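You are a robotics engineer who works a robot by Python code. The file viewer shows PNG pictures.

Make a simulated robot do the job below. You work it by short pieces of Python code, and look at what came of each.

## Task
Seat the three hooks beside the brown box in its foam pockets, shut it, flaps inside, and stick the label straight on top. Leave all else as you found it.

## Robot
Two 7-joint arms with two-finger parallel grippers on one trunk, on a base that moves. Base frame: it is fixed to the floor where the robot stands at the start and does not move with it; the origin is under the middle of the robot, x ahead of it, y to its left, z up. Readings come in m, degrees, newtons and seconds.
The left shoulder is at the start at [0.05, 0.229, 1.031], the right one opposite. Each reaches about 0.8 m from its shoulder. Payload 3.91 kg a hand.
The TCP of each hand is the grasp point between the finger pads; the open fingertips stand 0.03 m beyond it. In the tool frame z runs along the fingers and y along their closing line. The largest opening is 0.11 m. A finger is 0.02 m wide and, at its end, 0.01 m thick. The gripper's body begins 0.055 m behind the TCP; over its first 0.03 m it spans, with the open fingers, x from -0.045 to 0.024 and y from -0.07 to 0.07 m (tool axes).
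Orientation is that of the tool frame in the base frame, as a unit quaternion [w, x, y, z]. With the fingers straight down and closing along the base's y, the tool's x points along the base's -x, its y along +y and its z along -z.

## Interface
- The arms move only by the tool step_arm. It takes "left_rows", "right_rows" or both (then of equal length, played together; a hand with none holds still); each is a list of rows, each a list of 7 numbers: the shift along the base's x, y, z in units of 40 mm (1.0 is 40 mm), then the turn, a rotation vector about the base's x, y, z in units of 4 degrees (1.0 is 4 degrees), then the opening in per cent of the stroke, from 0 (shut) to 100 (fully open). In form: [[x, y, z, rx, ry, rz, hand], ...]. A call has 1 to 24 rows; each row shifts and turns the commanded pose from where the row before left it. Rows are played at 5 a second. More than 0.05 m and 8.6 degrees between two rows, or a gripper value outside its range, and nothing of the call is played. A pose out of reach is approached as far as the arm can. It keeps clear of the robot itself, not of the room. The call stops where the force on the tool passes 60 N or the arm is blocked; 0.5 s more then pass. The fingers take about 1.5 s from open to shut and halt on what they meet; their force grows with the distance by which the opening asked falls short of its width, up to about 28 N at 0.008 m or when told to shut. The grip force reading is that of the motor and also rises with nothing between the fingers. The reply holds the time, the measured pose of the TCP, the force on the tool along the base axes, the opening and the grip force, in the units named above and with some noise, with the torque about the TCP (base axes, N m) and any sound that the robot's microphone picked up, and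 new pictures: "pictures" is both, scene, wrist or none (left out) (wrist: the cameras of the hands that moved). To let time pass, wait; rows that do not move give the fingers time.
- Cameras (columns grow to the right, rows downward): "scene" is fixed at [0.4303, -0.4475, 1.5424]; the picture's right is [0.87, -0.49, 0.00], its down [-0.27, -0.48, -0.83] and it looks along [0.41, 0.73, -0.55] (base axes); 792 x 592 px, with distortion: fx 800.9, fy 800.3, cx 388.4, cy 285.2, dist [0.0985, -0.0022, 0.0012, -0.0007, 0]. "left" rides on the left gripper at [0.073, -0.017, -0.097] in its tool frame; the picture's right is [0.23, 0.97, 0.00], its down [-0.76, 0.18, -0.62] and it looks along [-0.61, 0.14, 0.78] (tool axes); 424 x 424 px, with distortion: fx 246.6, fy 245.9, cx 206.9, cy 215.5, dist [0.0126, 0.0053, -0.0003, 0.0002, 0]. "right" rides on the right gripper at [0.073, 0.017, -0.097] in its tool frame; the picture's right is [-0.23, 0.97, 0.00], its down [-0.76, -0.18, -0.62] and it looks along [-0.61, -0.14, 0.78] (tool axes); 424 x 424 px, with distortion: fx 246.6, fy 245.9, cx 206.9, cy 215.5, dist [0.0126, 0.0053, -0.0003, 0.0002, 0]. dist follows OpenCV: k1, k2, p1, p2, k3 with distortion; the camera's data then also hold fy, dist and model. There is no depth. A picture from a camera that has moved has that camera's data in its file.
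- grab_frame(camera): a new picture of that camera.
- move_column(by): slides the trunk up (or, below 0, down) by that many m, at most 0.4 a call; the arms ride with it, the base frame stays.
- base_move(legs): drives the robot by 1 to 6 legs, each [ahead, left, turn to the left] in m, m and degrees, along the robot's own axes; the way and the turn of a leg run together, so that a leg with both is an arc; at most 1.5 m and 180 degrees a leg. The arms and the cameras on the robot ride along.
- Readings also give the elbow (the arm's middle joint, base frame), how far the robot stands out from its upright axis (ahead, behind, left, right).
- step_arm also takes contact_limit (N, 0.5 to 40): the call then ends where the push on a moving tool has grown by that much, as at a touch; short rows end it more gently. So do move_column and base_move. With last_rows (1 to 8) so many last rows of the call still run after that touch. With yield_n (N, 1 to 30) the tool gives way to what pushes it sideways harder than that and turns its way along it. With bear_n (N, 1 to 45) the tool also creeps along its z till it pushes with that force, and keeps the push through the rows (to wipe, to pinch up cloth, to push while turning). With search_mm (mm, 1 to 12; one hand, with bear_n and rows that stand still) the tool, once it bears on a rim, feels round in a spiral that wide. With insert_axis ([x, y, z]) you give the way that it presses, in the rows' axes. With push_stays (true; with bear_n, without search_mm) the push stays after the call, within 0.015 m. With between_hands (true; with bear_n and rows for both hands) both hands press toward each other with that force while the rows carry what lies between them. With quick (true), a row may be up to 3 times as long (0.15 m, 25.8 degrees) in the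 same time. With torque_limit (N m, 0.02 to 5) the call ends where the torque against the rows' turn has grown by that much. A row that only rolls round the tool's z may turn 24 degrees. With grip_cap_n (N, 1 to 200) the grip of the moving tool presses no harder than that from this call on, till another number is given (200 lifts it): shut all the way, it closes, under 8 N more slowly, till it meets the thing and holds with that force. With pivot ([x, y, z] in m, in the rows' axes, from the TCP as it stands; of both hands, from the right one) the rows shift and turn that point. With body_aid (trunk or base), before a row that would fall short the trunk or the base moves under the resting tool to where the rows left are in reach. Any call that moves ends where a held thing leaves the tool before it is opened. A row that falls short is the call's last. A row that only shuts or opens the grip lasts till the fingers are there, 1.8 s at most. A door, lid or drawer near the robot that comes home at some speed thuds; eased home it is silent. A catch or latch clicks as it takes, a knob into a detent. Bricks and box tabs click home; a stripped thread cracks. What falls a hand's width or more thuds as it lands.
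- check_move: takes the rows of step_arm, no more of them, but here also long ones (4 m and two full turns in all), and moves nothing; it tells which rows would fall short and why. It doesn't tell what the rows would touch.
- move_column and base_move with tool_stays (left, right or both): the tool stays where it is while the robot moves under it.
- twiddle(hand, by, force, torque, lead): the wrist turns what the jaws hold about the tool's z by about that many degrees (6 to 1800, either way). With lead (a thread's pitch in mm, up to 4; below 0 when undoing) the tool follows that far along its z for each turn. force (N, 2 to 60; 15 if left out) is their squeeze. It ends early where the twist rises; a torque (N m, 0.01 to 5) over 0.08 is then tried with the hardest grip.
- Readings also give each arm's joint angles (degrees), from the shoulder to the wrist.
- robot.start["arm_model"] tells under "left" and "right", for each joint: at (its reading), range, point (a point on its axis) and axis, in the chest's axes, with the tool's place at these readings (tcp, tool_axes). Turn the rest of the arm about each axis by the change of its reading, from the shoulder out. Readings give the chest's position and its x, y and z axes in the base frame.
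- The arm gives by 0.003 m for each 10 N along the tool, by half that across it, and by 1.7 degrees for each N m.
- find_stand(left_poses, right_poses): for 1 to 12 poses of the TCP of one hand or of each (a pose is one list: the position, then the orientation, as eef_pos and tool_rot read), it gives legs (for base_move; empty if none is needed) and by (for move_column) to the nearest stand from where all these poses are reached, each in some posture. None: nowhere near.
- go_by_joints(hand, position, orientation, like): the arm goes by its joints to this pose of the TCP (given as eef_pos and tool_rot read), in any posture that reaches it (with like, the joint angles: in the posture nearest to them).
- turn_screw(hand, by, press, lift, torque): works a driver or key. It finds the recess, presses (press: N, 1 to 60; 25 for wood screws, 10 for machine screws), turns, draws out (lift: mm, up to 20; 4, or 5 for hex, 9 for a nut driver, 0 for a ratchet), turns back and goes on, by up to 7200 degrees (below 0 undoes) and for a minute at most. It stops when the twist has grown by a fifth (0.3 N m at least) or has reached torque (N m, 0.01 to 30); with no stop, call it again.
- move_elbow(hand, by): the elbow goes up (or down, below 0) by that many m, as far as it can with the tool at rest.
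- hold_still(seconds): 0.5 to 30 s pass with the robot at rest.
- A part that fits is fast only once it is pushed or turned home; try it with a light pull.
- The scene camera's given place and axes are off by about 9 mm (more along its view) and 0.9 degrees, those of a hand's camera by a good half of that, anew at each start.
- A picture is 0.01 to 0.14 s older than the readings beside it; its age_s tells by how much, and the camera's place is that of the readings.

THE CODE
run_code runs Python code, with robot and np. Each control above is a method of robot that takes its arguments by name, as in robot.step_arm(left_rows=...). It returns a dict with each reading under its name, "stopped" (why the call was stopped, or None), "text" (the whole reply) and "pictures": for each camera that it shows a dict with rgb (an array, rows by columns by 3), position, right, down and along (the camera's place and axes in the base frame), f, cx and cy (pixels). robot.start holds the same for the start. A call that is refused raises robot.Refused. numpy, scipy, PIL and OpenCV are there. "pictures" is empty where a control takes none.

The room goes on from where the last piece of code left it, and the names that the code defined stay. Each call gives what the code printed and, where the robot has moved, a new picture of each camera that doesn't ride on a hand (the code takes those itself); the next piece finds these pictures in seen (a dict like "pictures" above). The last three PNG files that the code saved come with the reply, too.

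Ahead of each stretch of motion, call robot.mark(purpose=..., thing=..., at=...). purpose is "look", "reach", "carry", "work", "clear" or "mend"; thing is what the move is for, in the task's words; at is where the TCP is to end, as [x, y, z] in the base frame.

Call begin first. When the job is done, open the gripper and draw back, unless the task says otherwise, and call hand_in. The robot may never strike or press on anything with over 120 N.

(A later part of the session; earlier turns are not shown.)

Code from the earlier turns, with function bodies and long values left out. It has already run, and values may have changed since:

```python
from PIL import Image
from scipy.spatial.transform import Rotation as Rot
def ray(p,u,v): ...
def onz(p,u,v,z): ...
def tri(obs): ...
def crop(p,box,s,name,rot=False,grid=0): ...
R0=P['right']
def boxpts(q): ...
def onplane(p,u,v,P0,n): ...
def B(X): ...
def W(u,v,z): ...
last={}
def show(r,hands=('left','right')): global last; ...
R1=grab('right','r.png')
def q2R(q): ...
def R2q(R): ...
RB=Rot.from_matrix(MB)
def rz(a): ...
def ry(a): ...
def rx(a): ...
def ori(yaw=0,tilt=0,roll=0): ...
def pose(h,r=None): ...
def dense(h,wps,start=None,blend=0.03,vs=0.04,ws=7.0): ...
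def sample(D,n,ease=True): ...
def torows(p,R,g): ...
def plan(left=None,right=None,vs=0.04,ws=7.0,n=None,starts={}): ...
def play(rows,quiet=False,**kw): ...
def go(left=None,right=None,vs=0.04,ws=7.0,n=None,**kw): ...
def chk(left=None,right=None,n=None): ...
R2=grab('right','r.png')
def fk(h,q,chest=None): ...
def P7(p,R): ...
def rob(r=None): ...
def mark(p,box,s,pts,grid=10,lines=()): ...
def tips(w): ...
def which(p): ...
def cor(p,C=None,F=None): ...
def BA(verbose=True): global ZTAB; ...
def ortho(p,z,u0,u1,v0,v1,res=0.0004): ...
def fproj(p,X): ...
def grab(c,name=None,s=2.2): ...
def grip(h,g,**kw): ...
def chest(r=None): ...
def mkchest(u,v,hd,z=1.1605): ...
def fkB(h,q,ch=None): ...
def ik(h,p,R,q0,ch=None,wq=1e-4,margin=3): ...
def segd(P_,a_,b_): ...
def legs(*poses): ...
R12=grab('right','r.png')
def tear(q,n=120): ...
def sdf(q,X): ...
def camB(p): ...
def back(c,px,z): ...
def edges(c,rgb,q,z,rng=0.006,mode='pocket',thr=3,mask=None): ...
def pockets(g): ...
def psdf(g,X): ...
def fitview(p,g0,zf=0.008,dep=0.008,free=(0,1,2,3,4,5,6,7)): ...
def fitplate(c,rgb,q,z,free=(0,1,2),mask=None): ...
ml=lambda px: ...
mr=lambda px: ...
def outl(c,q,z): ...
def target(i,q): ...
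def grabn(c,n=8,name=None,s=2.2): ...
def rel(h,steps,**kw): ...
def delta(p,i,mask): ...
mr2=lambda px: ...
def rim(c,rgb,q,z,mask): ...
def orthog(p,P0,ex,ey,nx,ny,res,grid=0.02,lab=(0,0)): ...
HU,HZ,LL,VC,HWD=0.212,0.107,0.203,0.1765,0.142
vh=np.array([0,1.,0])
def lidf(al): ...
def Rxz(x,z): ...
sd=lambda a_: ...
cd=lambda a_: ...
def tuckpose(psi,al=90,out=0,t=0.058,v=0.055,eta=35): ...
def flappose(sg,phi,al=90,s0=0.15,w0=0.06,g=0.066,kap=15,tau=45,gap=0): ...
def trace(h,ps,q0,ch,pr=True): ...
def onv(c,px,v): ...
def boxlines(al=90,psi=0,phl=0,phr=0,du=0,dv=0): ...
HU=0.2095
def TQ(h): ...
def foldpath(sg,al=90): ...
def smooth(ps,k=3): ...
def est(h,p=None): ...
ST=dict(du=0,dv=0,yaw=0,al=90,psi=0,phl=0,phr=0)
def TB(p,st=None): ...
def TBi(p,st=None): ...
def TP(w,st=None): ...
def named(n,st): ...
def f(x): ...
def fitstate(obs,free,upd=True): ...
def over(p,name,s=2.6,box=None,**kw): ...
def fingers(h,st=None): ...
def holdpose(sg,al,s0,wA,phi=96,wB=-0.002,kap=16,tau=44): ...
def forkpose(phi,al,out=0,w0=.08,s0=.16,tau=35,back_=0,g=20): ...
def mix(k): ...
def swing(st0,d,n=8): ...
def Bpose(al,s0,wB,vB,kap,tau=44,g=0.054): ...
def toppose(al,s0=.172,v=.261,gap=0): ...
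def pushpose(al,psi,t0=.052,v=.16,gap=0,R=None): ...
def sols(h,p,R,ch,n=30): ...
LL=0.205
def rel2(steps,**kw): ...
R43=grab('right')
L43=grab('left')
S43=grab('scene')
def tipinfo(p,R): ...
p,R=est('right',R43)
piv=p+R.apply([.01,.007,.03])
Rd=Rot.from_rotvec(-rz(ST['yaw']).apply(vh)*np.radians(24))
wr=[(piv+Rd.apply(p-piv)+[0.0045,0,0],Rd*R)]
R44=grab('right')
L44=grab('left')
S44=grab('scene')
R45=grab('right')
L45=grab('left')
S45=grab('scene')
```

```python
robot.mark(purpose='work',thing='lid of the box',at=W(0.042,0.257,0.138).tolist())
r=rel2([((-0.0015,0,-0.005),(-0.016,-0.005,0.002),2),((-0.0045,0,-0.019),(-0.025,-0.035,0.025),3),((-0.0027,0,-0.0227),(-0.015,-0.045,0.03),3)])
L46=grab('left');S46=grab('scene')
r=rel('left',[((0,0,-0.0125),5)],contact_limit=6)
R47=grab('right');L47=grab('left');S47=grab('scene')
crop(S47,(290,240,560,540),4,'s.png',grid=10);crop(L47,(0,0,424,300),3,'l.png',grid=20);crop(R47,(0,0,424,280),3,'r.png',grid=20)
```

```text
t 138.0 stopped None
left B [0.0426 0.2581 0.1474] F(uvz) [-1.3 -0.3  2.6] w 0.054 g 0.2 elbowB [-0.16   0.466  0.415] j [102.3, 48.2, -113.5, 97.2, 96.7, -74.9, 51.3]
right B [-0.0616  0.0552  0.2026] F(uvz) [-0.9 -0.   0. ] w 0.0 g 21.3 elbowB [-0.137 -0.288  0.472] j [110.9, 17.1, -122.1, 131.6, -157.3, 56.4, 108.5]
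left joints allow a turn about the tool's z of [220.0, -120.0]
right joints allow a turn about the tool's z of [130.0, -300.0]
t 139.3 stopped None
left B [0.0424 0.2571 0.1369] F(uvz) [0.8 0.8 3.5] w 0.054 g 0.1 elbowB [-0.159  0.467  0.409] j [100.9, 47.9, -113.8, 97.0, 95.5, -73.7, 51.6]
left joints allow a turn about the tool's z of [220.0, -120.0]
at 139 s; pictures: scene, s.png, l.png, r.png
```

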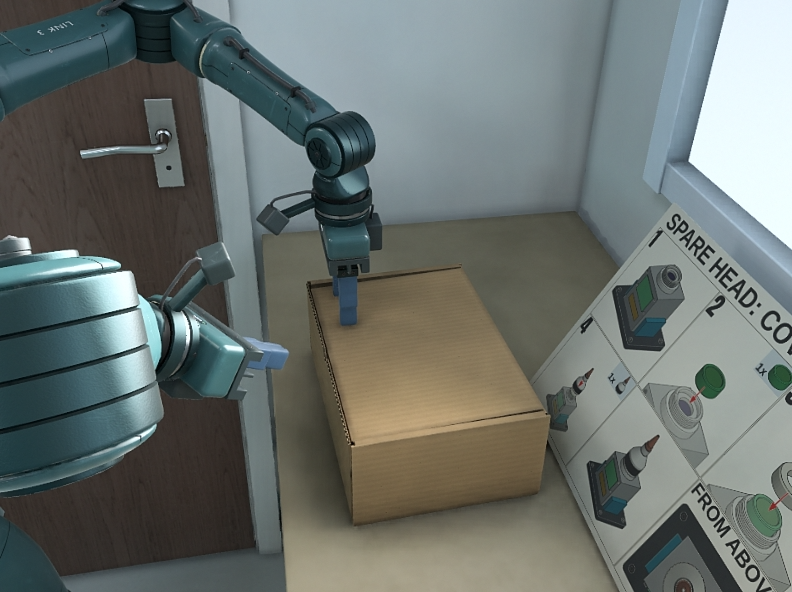

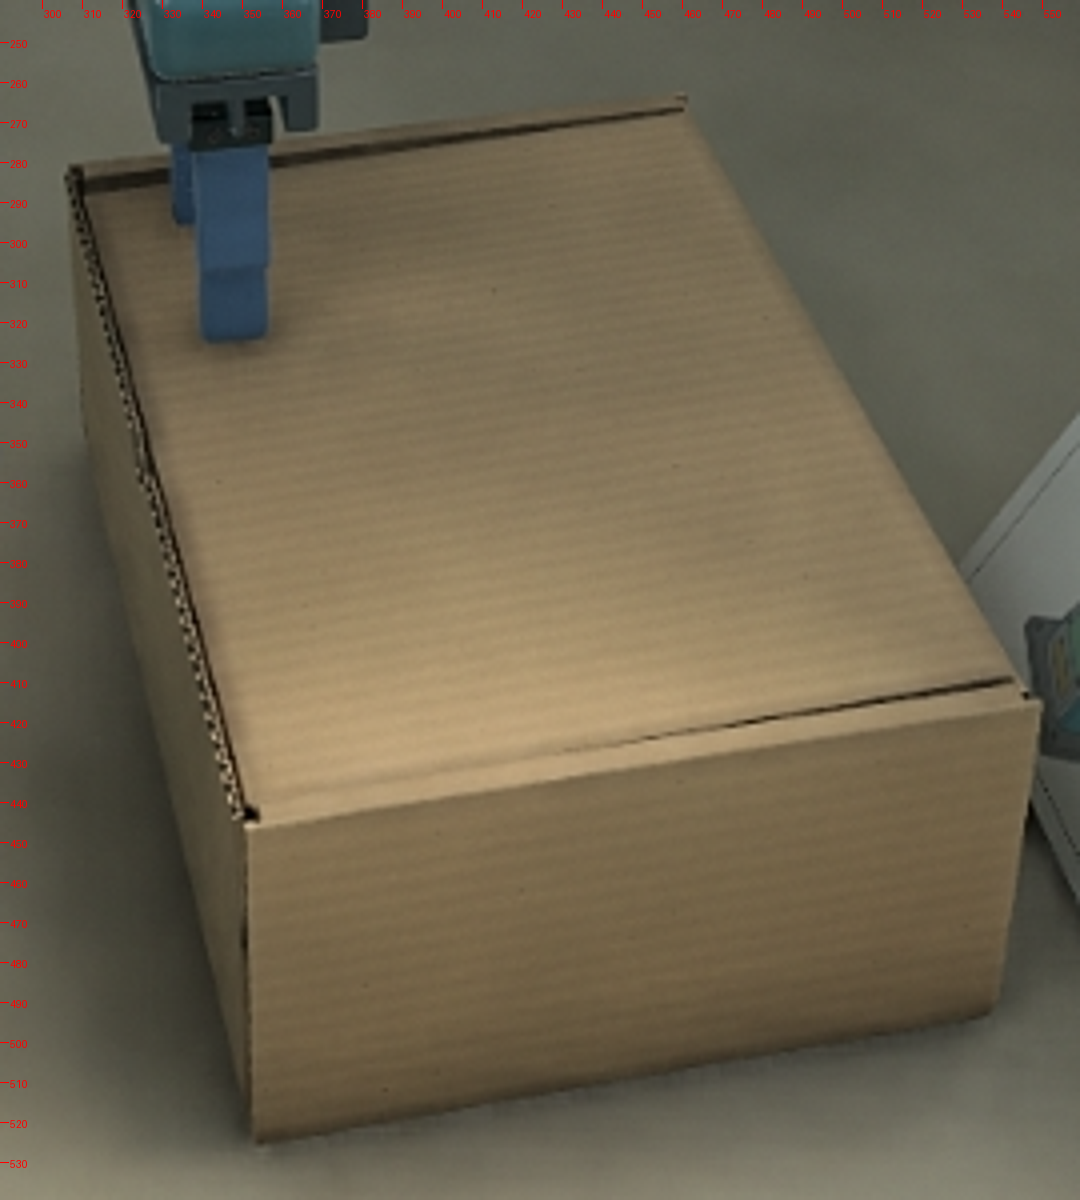

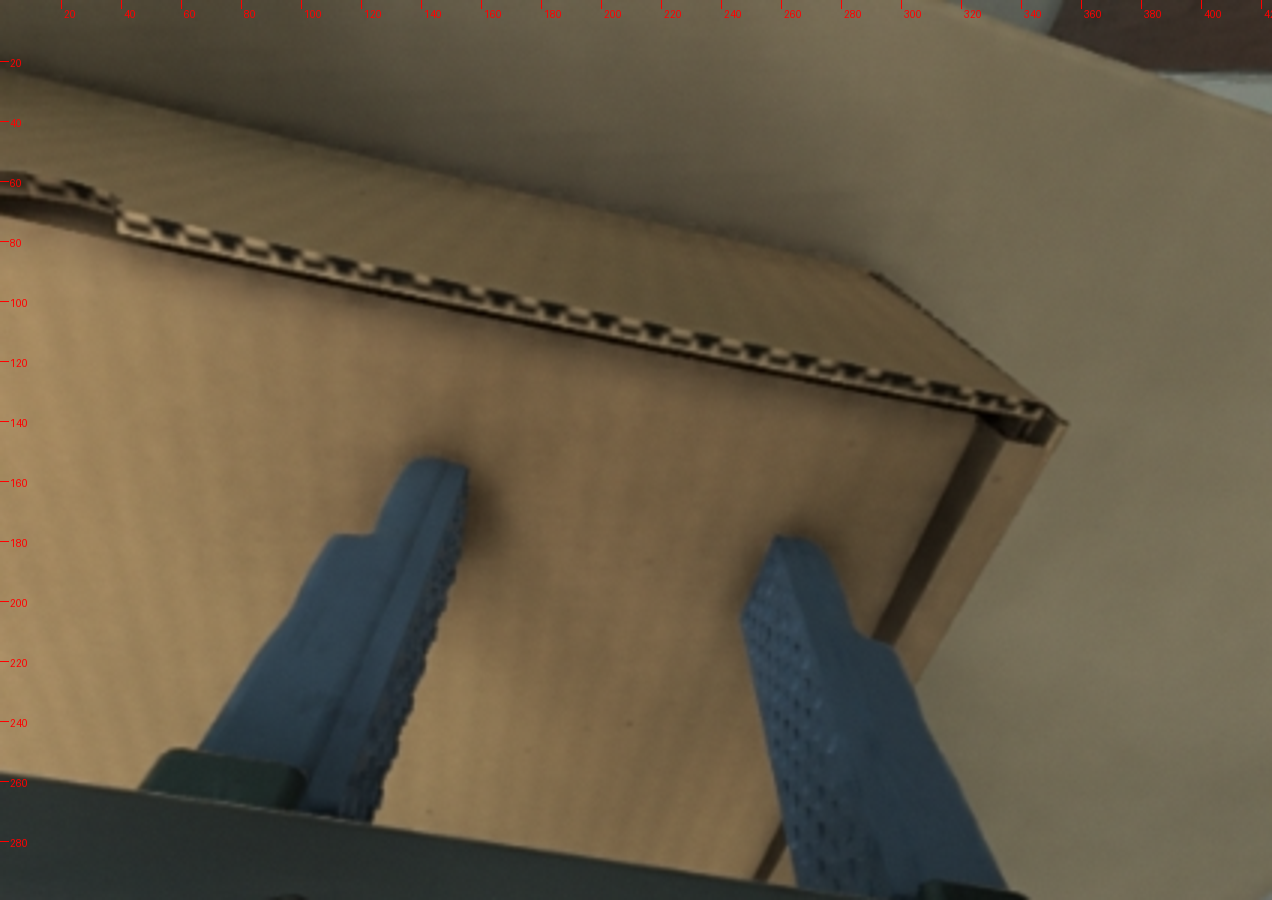

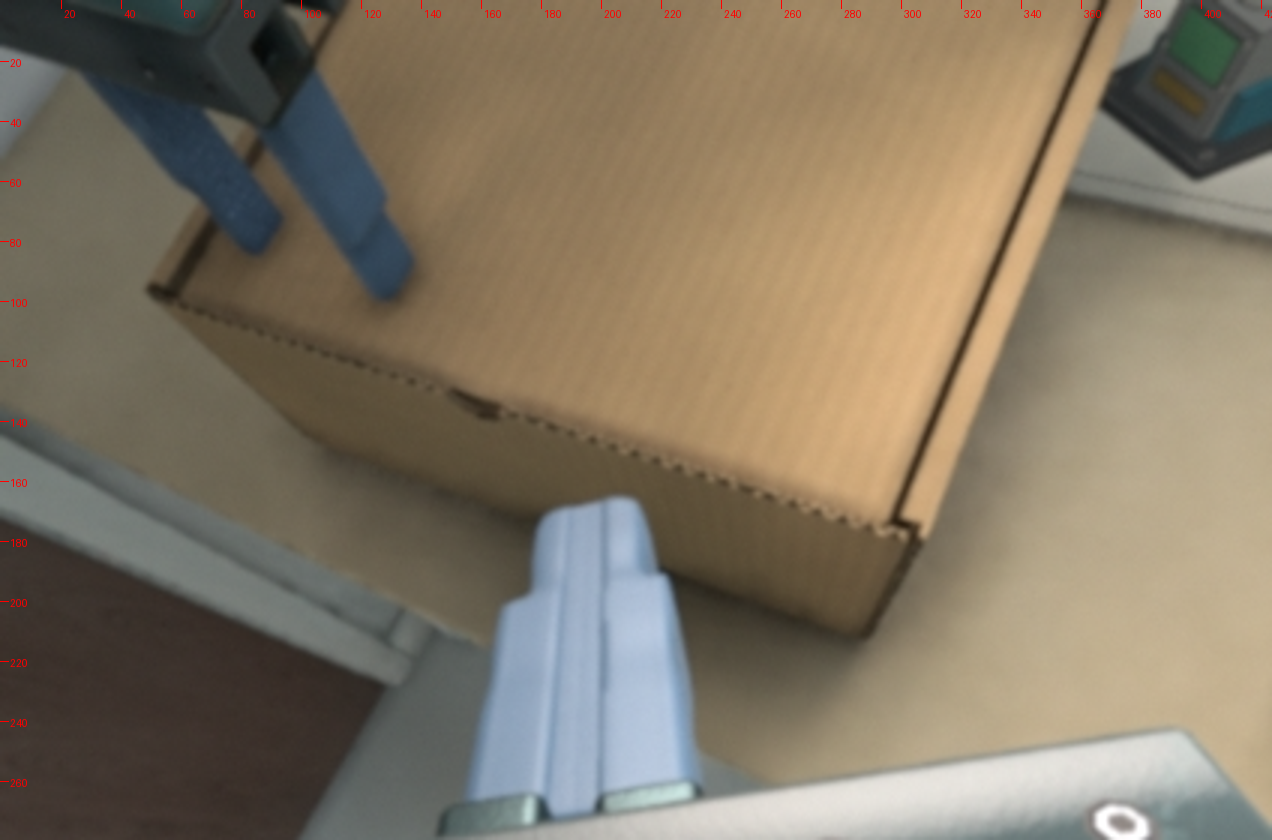

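```python
ST.update(al=0,psi=89)
fitstate([(S47,{'nft':(351,446.5),'nfb':(352.5,525),'nbt':(550,415.5),'nbb':(539,492.5),'fft':(306,281),'fbt':(461.5,263.5)}),(L47,{'fft':(356,140),'ffb':(294,90)}),(R47,{'nft':(309,180),'nfb':(290,212),'fft':(48,96)})],['du','dv','yaw'])
qr=np.array(last['right_joint angles']);RL=ori(11.5,90,-90)
for like in ([26,63,-80,115,-79,-50,43],[55,60,-112,115,-72,-63,46]):
    q1,e=ik('right',np.array((-0.075,-0.233,0.066)),RL,like);print(q1.round(0),e)
    for s_ in np.linspace(0,1,6):
        t,Rm,pts=fkB('right',qr+(q1-qr)*s_);print('  ',t.round(3),Rm[:,2].round(2),'wrist',pts[5].round(3),'elb',pts[3].round(3))
    trace('right',[(np.array([-.028,-.228,.064]),RL),(np.array([-.02,-.228,.17]),ry(-10)*RL),(np.array([0.0,0,.2]),RL),(np.array([.05,.168,.135]),ry(12)*rz(2)*RL),(np.array([.05,.168,.16]),ry(25)*rz(2)*RL)],q1,chest())
```

```text
{'du': 0.011, 'dv': 0.0001, 'yaw': 3.7193} [ 1.  -0.4  1.  -0.2  0.2 -0.7 -0.5 -0.6  1.2 -0.  -0.7 -0.6 -0.4  0.1 -1.5 -0.3 -2.4  2.  -1.4  3.6  1.7  1.9]
[ 21.  68. -82. 117. -80. -58.  41.] 1.0425805110726323e-06
   [-0.061  0.056  0.203] [ 0.66  0.49 -0.58] wrist [-0.186 -0.036  0.313] elb [-0.137 -0.286  0.472]
   [-0.124  0.076  0.149] [ 0.24  0.7  -0.68] wrist [-0.169 -0.056  0.278] elb [-0.141 -0.337  0.381]
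   [-0.151  0.084  0.153] [ 0.04  0.92 -0.39] wrist [-0.159 -0.091  0.228] elb [-0.18  -0.382  0.302]
   [-0.119  0.042  0.162] [ 0.26  0.96 -0.03] wrist [-0.169 -0.141  0.167] elb [-0.244 -0.42   0.249]
   [-0.071 -0.068  0.128] [0.7  0.71 0.1 ] wrist [-0.204 -0.202  0.108] elb [-0.318 -0.452  0.232]
   [-0.075 -0.233  0.066] [0.98 0.2  0.  ] wrist [-0.261 -0.271  0.066] elb [-0.384 -0.477  0.248]
   [-0.028 -0.228  0.064] [ 25.  63. -80. 111. -76. -53.  41.] err 0.000 elb [-0.36 -0.47  0.23] d 0.378
   [-0.02  -0.228  0.17 ] [ 30.  70. -75. 123. -74. -54.  36.] err 0.000 elb [-0.37 -0.48  0.27] d 0.327
   [0.  0.  0.2] [ 41.  28. -79. 122. -41. -72. -10.] err 0.000 elb [-0.24 -0.33  0.16] d 0.330
   [0.05  0.168 0.135] [ 43.  -4. -80.  86. -32. -67. -10.] err 0.000 elb [-0.2  -0.17  0.15] d 0.474
   [0.05  0.168 0.16 ] [ 46.  -5. -73.  90. -14. -74. -20.] err 0.000 elb [-0.19 -0.16  0.17] d 0.458
[  49.   66. -116.  117.  -75.  -70.   44.] 9.735515728831682e-07
   [-0.061  0.056  0.203] [ 0.66  0.49 -0.58] wrist [-0.186 -0.036  0.313] elb [-0.137 -0.286  0.472]
   [-0.12   0.054  0.134] [ 0.23  0.64 -0.73] wrist [-0.164 -0.067  0.273] elb [-0.143 -0.336  0.407]
   [-0.156  0.058  0.129] [ 0.    0.87 -0.49] wrist [-0.157 -0.108  0.222] elb [-0.17  -0.381  0.348]
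   [-0.131  0.028  0.141] [ 0.2   0.97 -0.12] wrist [-0.169 -0.157  0.164] elb [-0.215 -0.419  0.303]
   [-0.079 -0.069  0.12 ] [0.66 0.75 0.06] wrist [-0.204 -0.212  0.109] elb [-0.271 -0.451  0.277]
   [-0.075 -0.233  0.066] [0.98 0.2  0.  ] wrist [-0.261 -0.271  0.066] elb [-0.331 -0.476  0.275]
   [-0.028 -0.228  0.064] [  53.   61. -113.  111.  -70.  -65.   45.] err 0.000 elb [-0.31 -0.47  0.27] d 0.378
   [-0.02  -0.228  0.17 ] [  59.   69. -109.  123.  -70.  -65.   40.] err 0.000 elb [-0.33 -0.48  0.3 ] d 0.327
   [0.  0.  0.2] [  62.   28. -100.  122.  -34.  -83.    5.] err 0.000 elb [-0.18 -0.34  0.24] d 0.330
   [0.05  0.168 0.135] [ 58.  -3. -95.  86. -21. -74.   5.] err 0.000 elb [-0.16 -0.17  0.21] d 0.474
   [0.05  0.168 0.16 ] [ 61.  -3. -87.  90.  -3. -76.  -4.] err 0.000 elb [-0.14 -0.18  0.23] d 0.458
at 139 s; pictures: none, as the robot has not moved
```

```python
robot.mark(purpose='reach',thing='label',at=W(-.028,-.228,.064).tolist())
try:
    r=robot.go_by_joints(hand='right',position=W(-0.10,-0.238,0.068).tolist(),orientation=R2q(RB*RL),like=[40,68,-105,120,-77,-67,43]);show(r)
except robot.Refused as e: print('refused',e)
R48=grab('right','r.png',3)
```

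```text
t 142.8 stopped None
left B [0.0423 0.257  0.1368] F(uvz) [-0.2  0.9  3.9] w 0.054 g 0.0 elbowB [-0.159  0.464  0.409] j [100.9, 47.9, -113.8, 97.0, 95.5, -73.7, 51.6]
right B [-0.1001 -0.2393  0.0674] F(uvz) [-0.5 -0.3  0. ] w 0.0 g 21.3 elbowB [-0.366 -0.482  0.27 ] j [34.7, 70.0, -102.7, 119.1, -80.4, -67.3, 43.2]
at 143 s; pictures: scene, r.png
```

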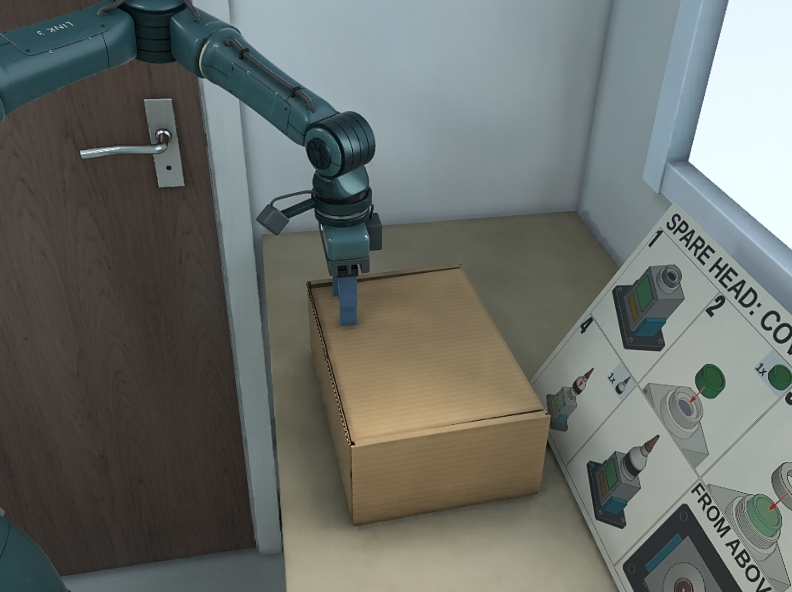

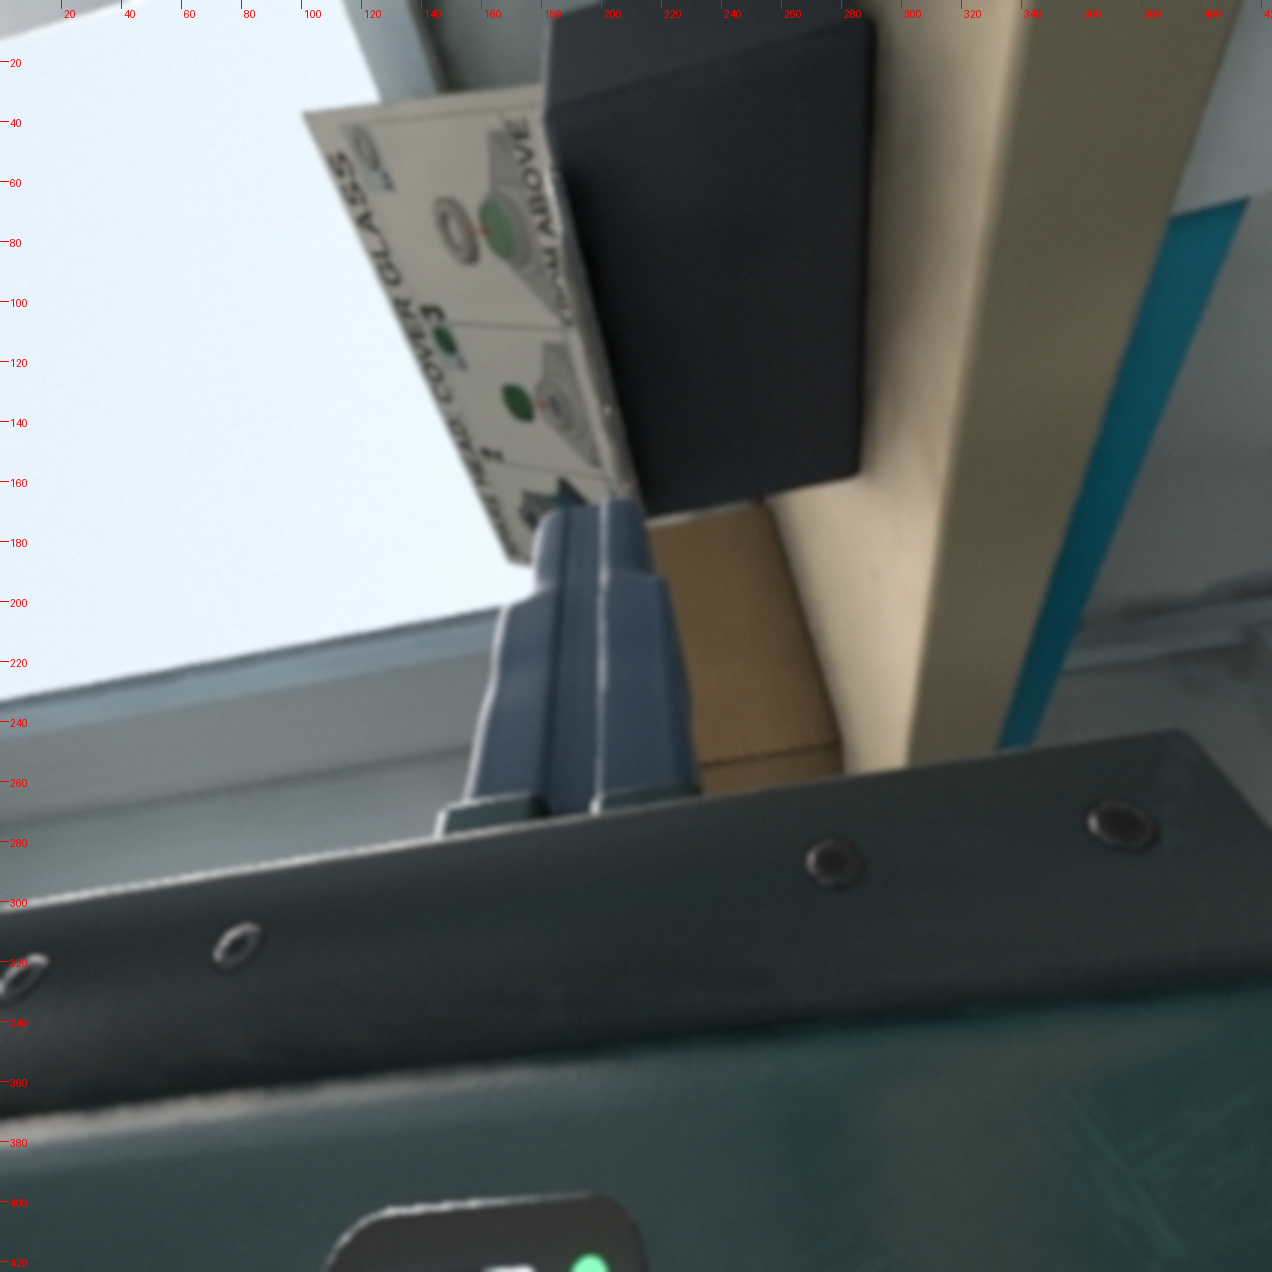

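```python
c=camB(R48);print(c['position'])
LB=np.array([[-.0168,-.2625,0],[-.0187,-.1865,0],[.0956,-.1839,0],[.0975,-.2601,0],[-.0168,-.2625,0]])
for z in (.056,.06,.064): print(z,fproj(c,LB[:2]+[0,0,z]).round(1).tolist())
print('base corners',back(c,[[292,7],[286,158]],-.01))
def onu(c,px,u_):
    o,d=ray(c,*px);return o+d*(u_-o[0])/d[0]
print('top corner',onu(c,(181,38),.0165))
a_=R48['rgb'].copy();p_=dict(R48,rgb=np.clip((a_/255.)**.7*300,0,255).astype(np.uint8))
crop(p_,(165,20,245,190),8,'a.png',grid=10)
ims=[np.array(orthog(p,(0.14,-0.14,z),(0,-1,0),(-1,0,0),420,450,.0004,lab=(1,0))) for z in(.064,) for p in (R1,R2,R12,R0)]
Image.fromarray(np.hstack(ims)).save('b.png')
```

```text
[-0.1798 -0.3285  0.0478]
0.056 [[203.0, 84.9], [222.9, 176.4]]
0.06 [[196.9, 86.5], [218.3, 177.3]]
0.064 [[190.7, 88.0], [213.8, 178.2]]
base corners [[ 0.0302 -0.2772]
 [ 0.0285 -0.1528]]
top corner [ 0.0165 -0.281   0.0653]
at 143 s; pictures: a.png, b.png
```

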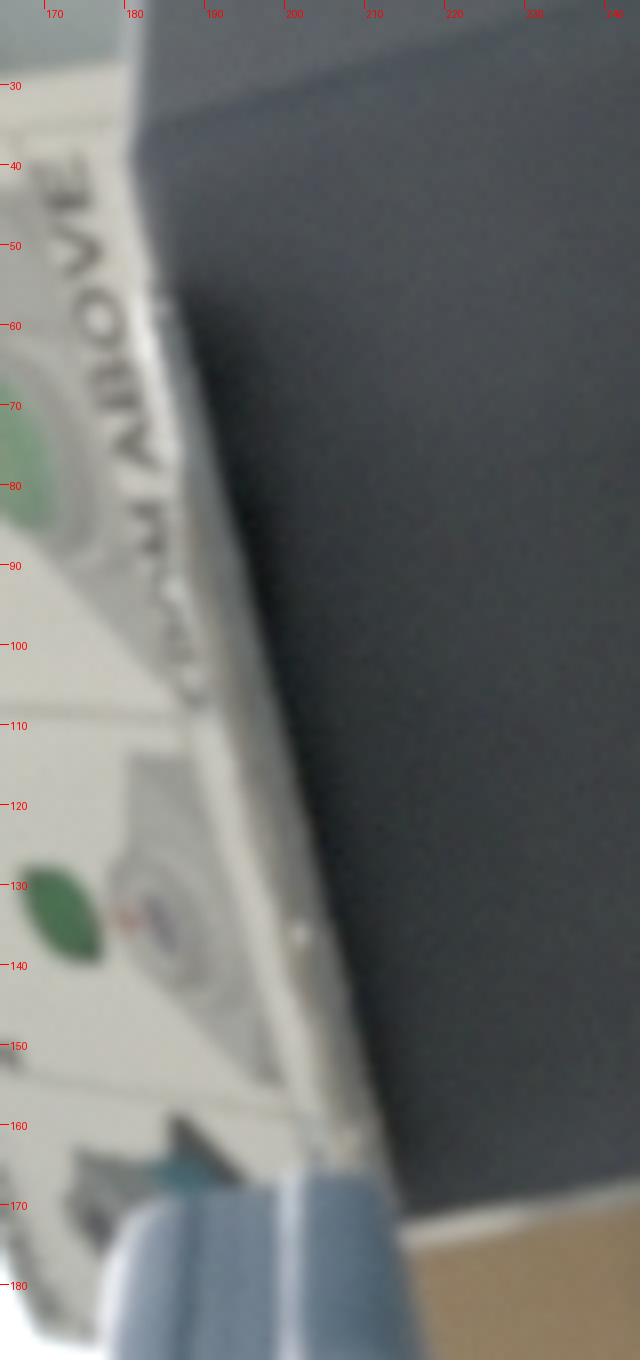

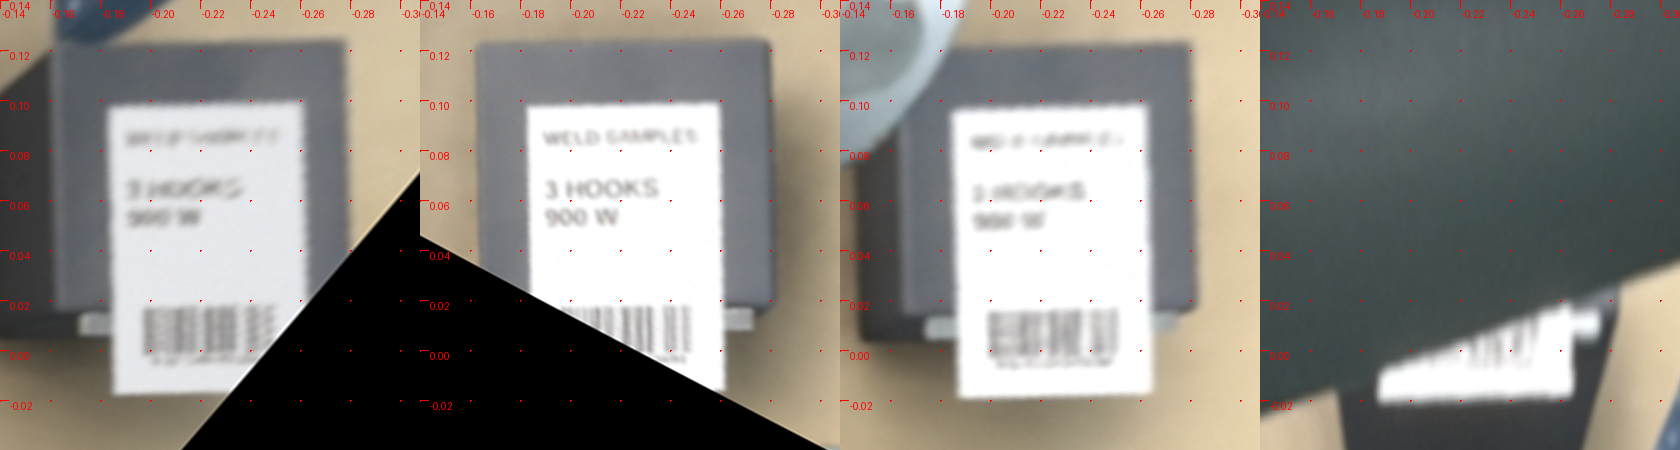

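```python
r=play(plan(right=[((-0.065,-0.234,0.066),RL,18),((-0.0285,-0.2305,0.066),RL,16)],left=[((0.043,0.257,0.16),None,None),((0.10,0.26,0.22),ori(3.7),34)],vs=0.015,starts={'right':est('right',R48),'left':est('left',L47)}))
R49=grab('right');L49=grab('left','l.png');S49=grab('scene')
crop(R49,(100,60,320,300),5,'r.png',grid=10);crop(S49,(290,240,560,540),4,'s.png',grid=10)
```

```text
t 145.2 stopped None
left B [0.1011 0.26   0.218 ] F(uvz) [ 1.3  0.4 -0.4] w 0.0391 g 0.1 elbowB [-0.142  0.435  0.438] j [106.1, 41.2, -109.4, 80.6, 103.6, -83.8, 43.8]
right B [-0.0297 -0.2305  0.0675] F(uvz) [0.4 0.4 0.5] w 0.0185 g 0.1 elbowB [-0.337 -0.472  0.253] j [39.8, 63.8, -97.2, 111.9, -72.8, -59.1, 42.8]
left joints allow a turn about the tool's z of [210.0, -130.0]
right joints allow a turn about the tool's z of [130.0, -220.0]
at 145 s; pictures: scene, l.png, r.png, s.png
```

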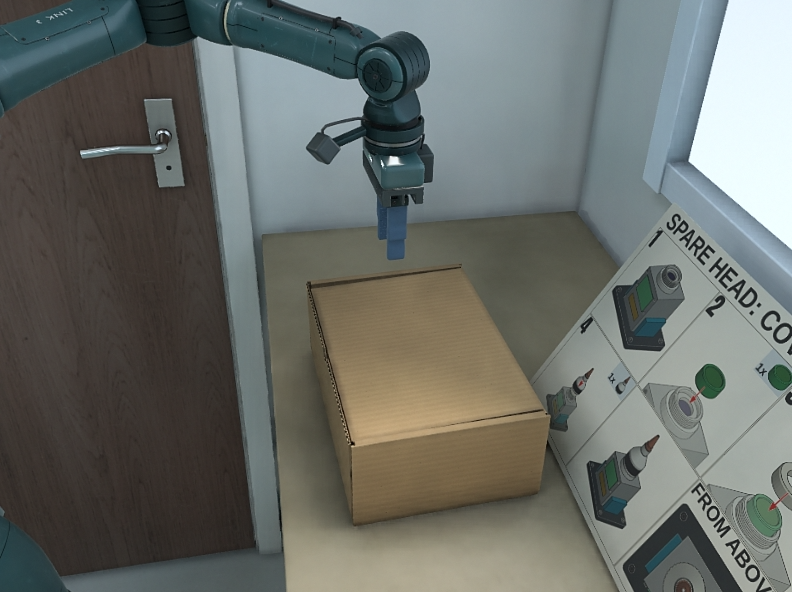

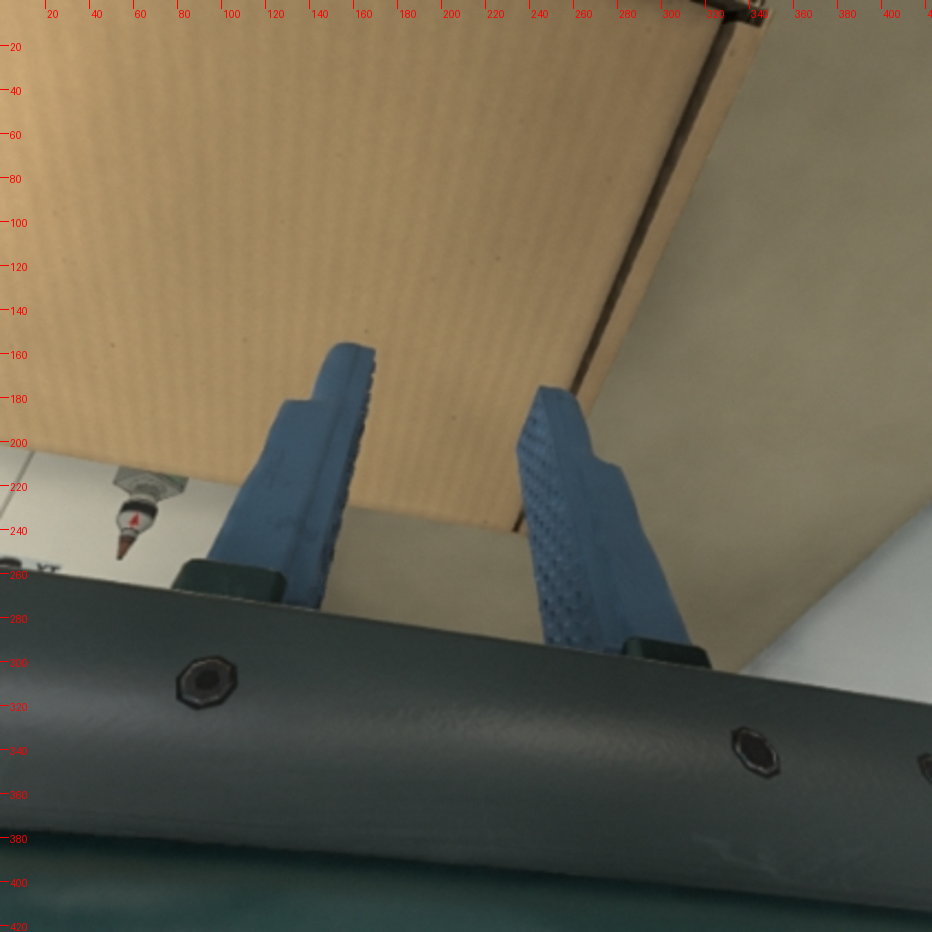

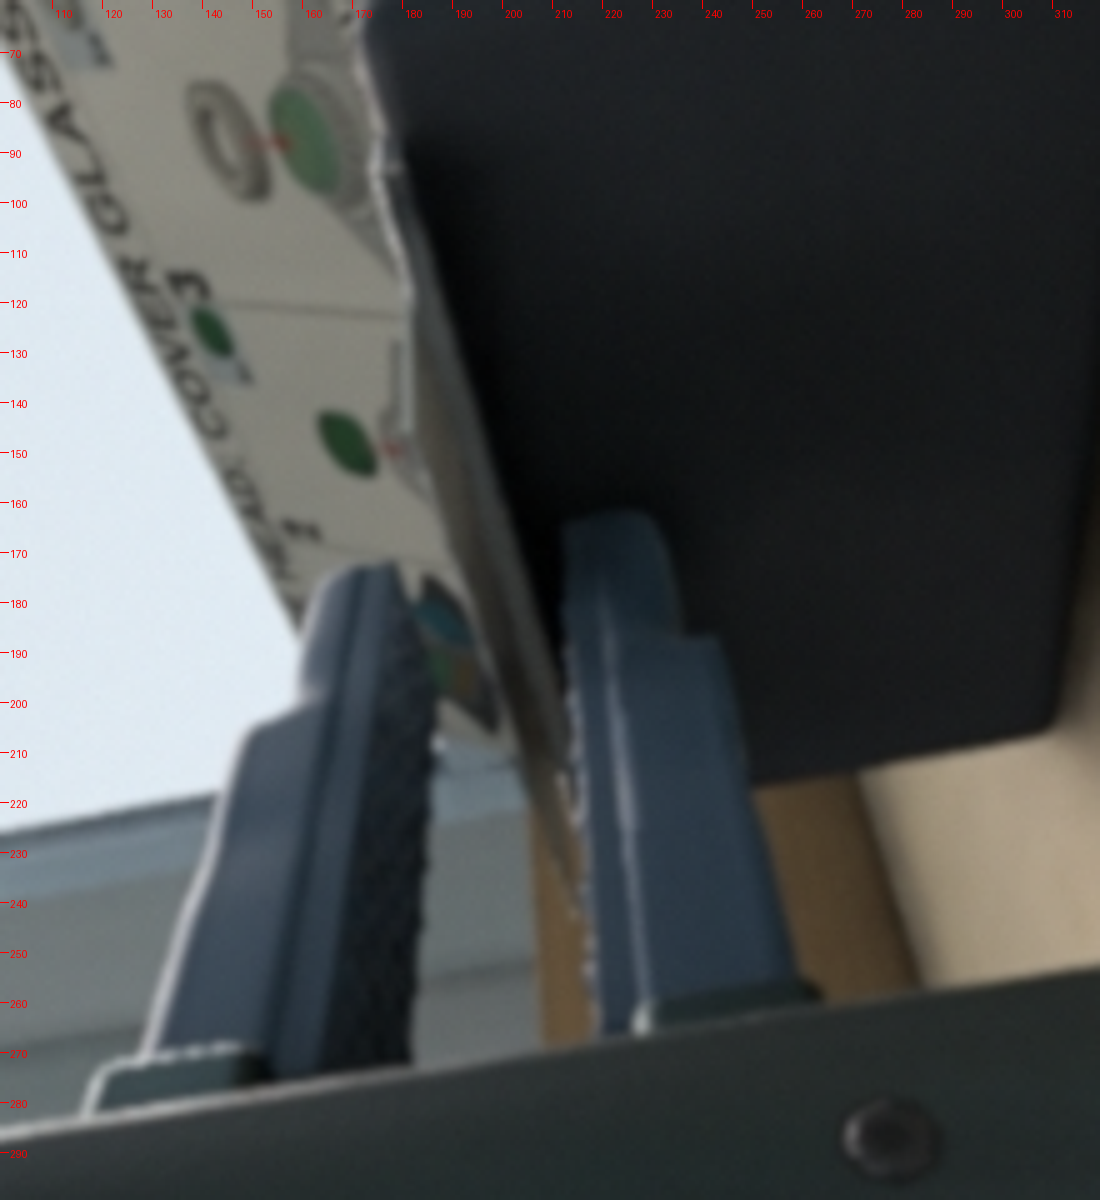

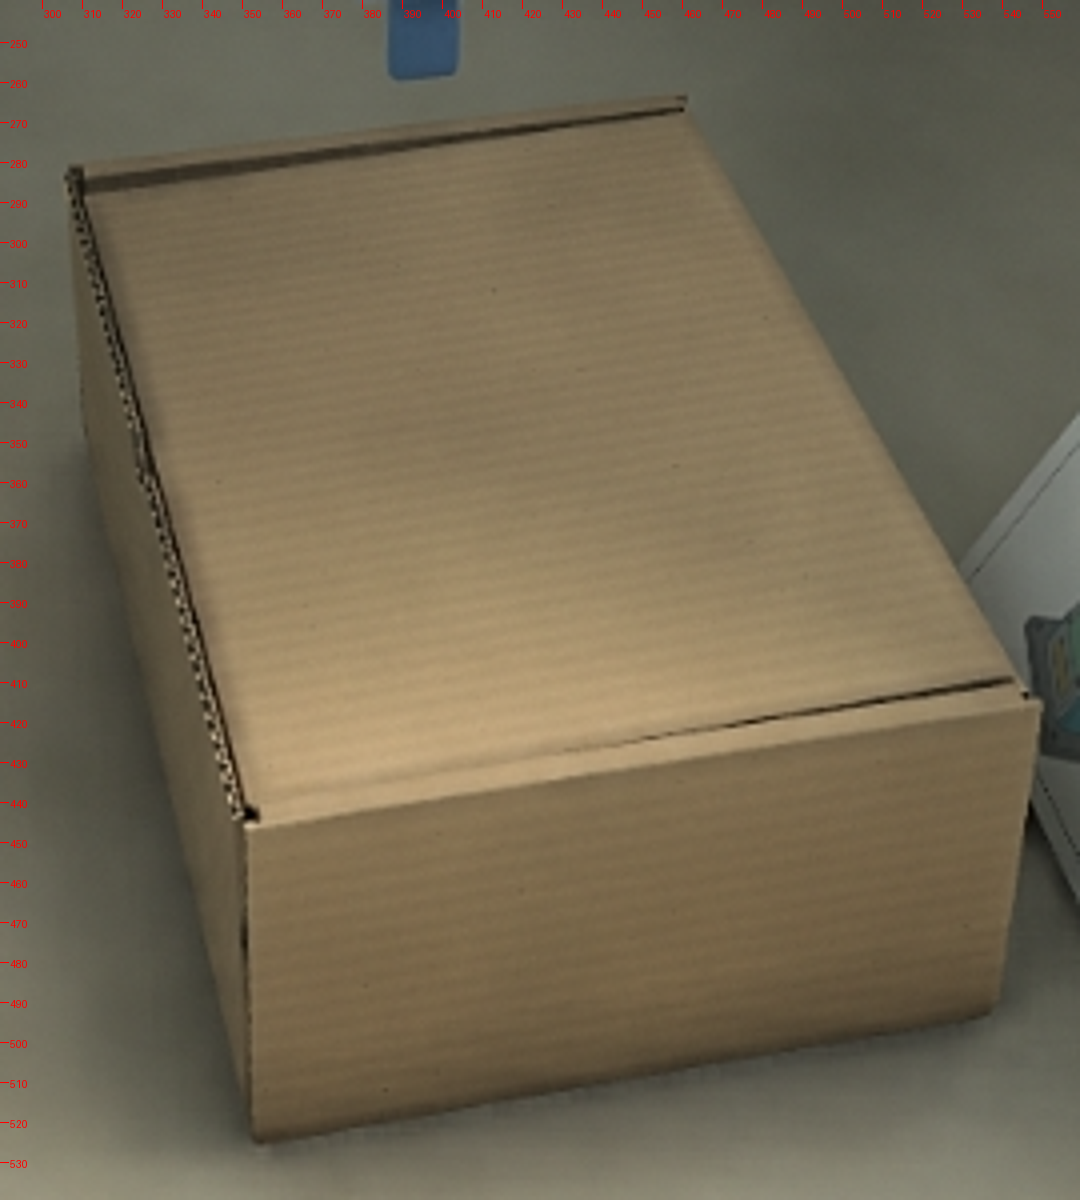

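```python
r=grip('right',0)
R50=grab('right');GP=est('right',R50);print(GP[0],(GP[1]*RL.inv()).as_rotvec(degrees=True))
robot.mark(purpose='carry',thing='label',at=W(0.05,0.168,0.135).tolist())
r=rel('right',[((0.0015,0,0.018),4,(0,8,0))],contact_limit=8);print(TQ('right'))
R51=grab('right','r.png',3)
```

```text
t 145.9 stopped None
right B [-0.0297 -0.2306  0.0677] F(uvz) [ 0.3  1.  -0.1] w 0.0003 g 27.2 elbowB [-0.337 -0.472  0.253] j [39.8, 63.8, -97.2, 111.9, -72.9, -59.1, 42.8]
right joints allow a turn about the tool's z of [130.0, -220.0]
[-0.0287 -0.2304  0.0676] [ 0.0812  0.1026 -0.0887]
t 147.0 stopped None
right B [-0.0278 -0.2299  0.085 ] F(uvz) [-0.3 -0.2 -0.6] w 0.0 g 27.0 elbowB [-0.343 -0.483  0.278] j [43.3, 68.3, -95.8, 119.5, -59.7, -52.0, 34.9]
right joints allow a turn about the tool's z of [140.0, -220.0]
[-0.006 -0.013 -0.01 ]
at 147 s; pictures: scene, r.png
```

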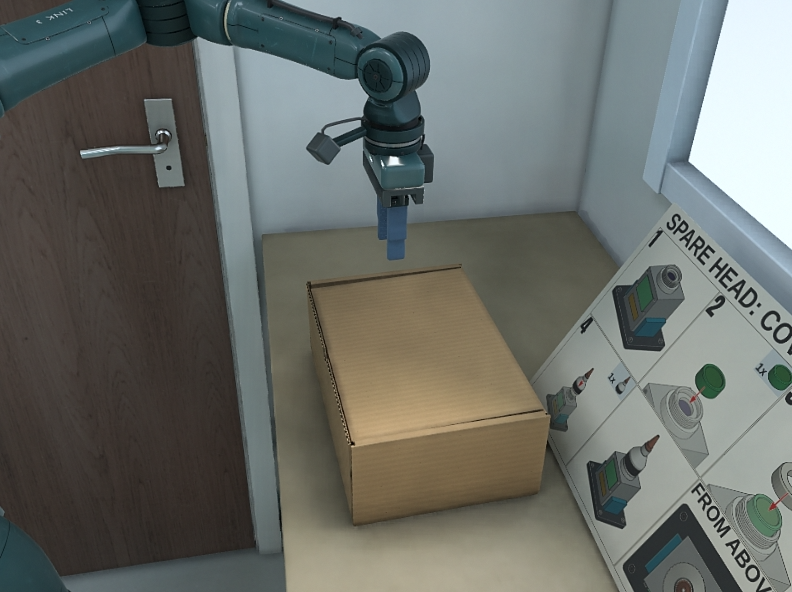

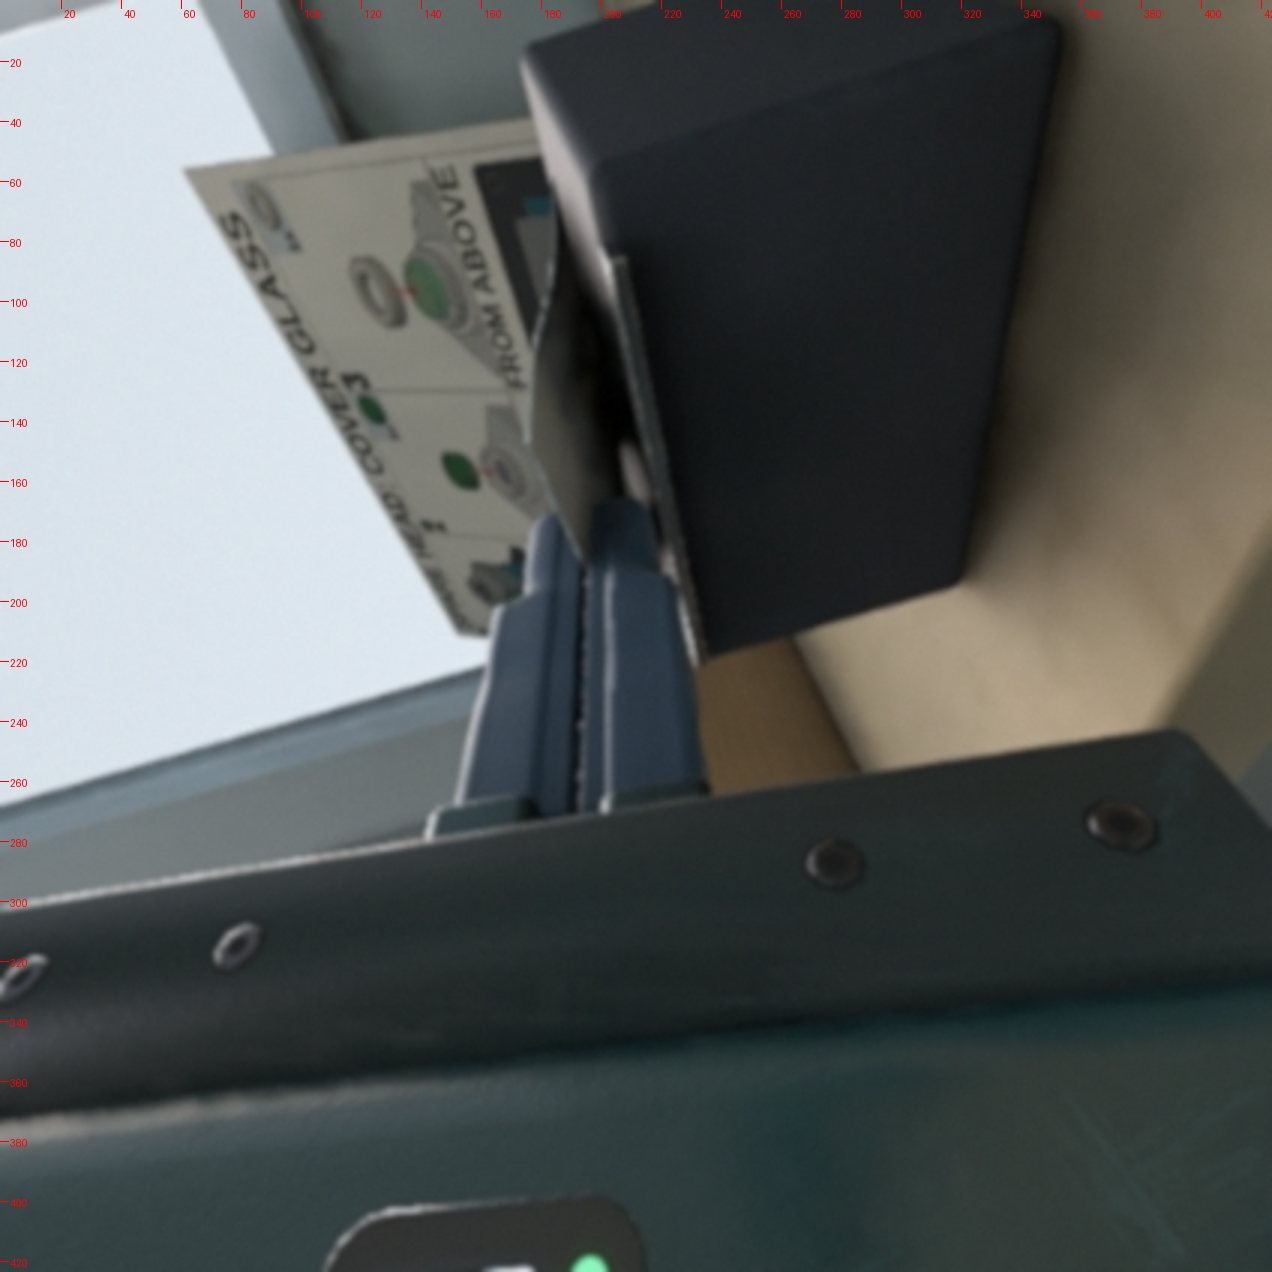

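```python
r=rel('right',[((0.003,0,0.06),6)],contact_limit=8);print(TQ('right'))
R52=grab('right','r.png',3)
```

```text
t 149.8 stopped None
right B [-0.0249 -0.2309  0.1441] F(uvz) [-0.6  0.2 -0.4] w 0.0 g 27.1 elbowB [-0.357 -0.493  0.304] j [47.9, 74.0, -92.0, 128.6, -49.2, -49.0, 26.8]
right joints allow a turn about the tool's z of [150.0, -210.0]
[ 0.006  0.013 -0.03 ]
at 150 s; pictures: scene, r.png
```

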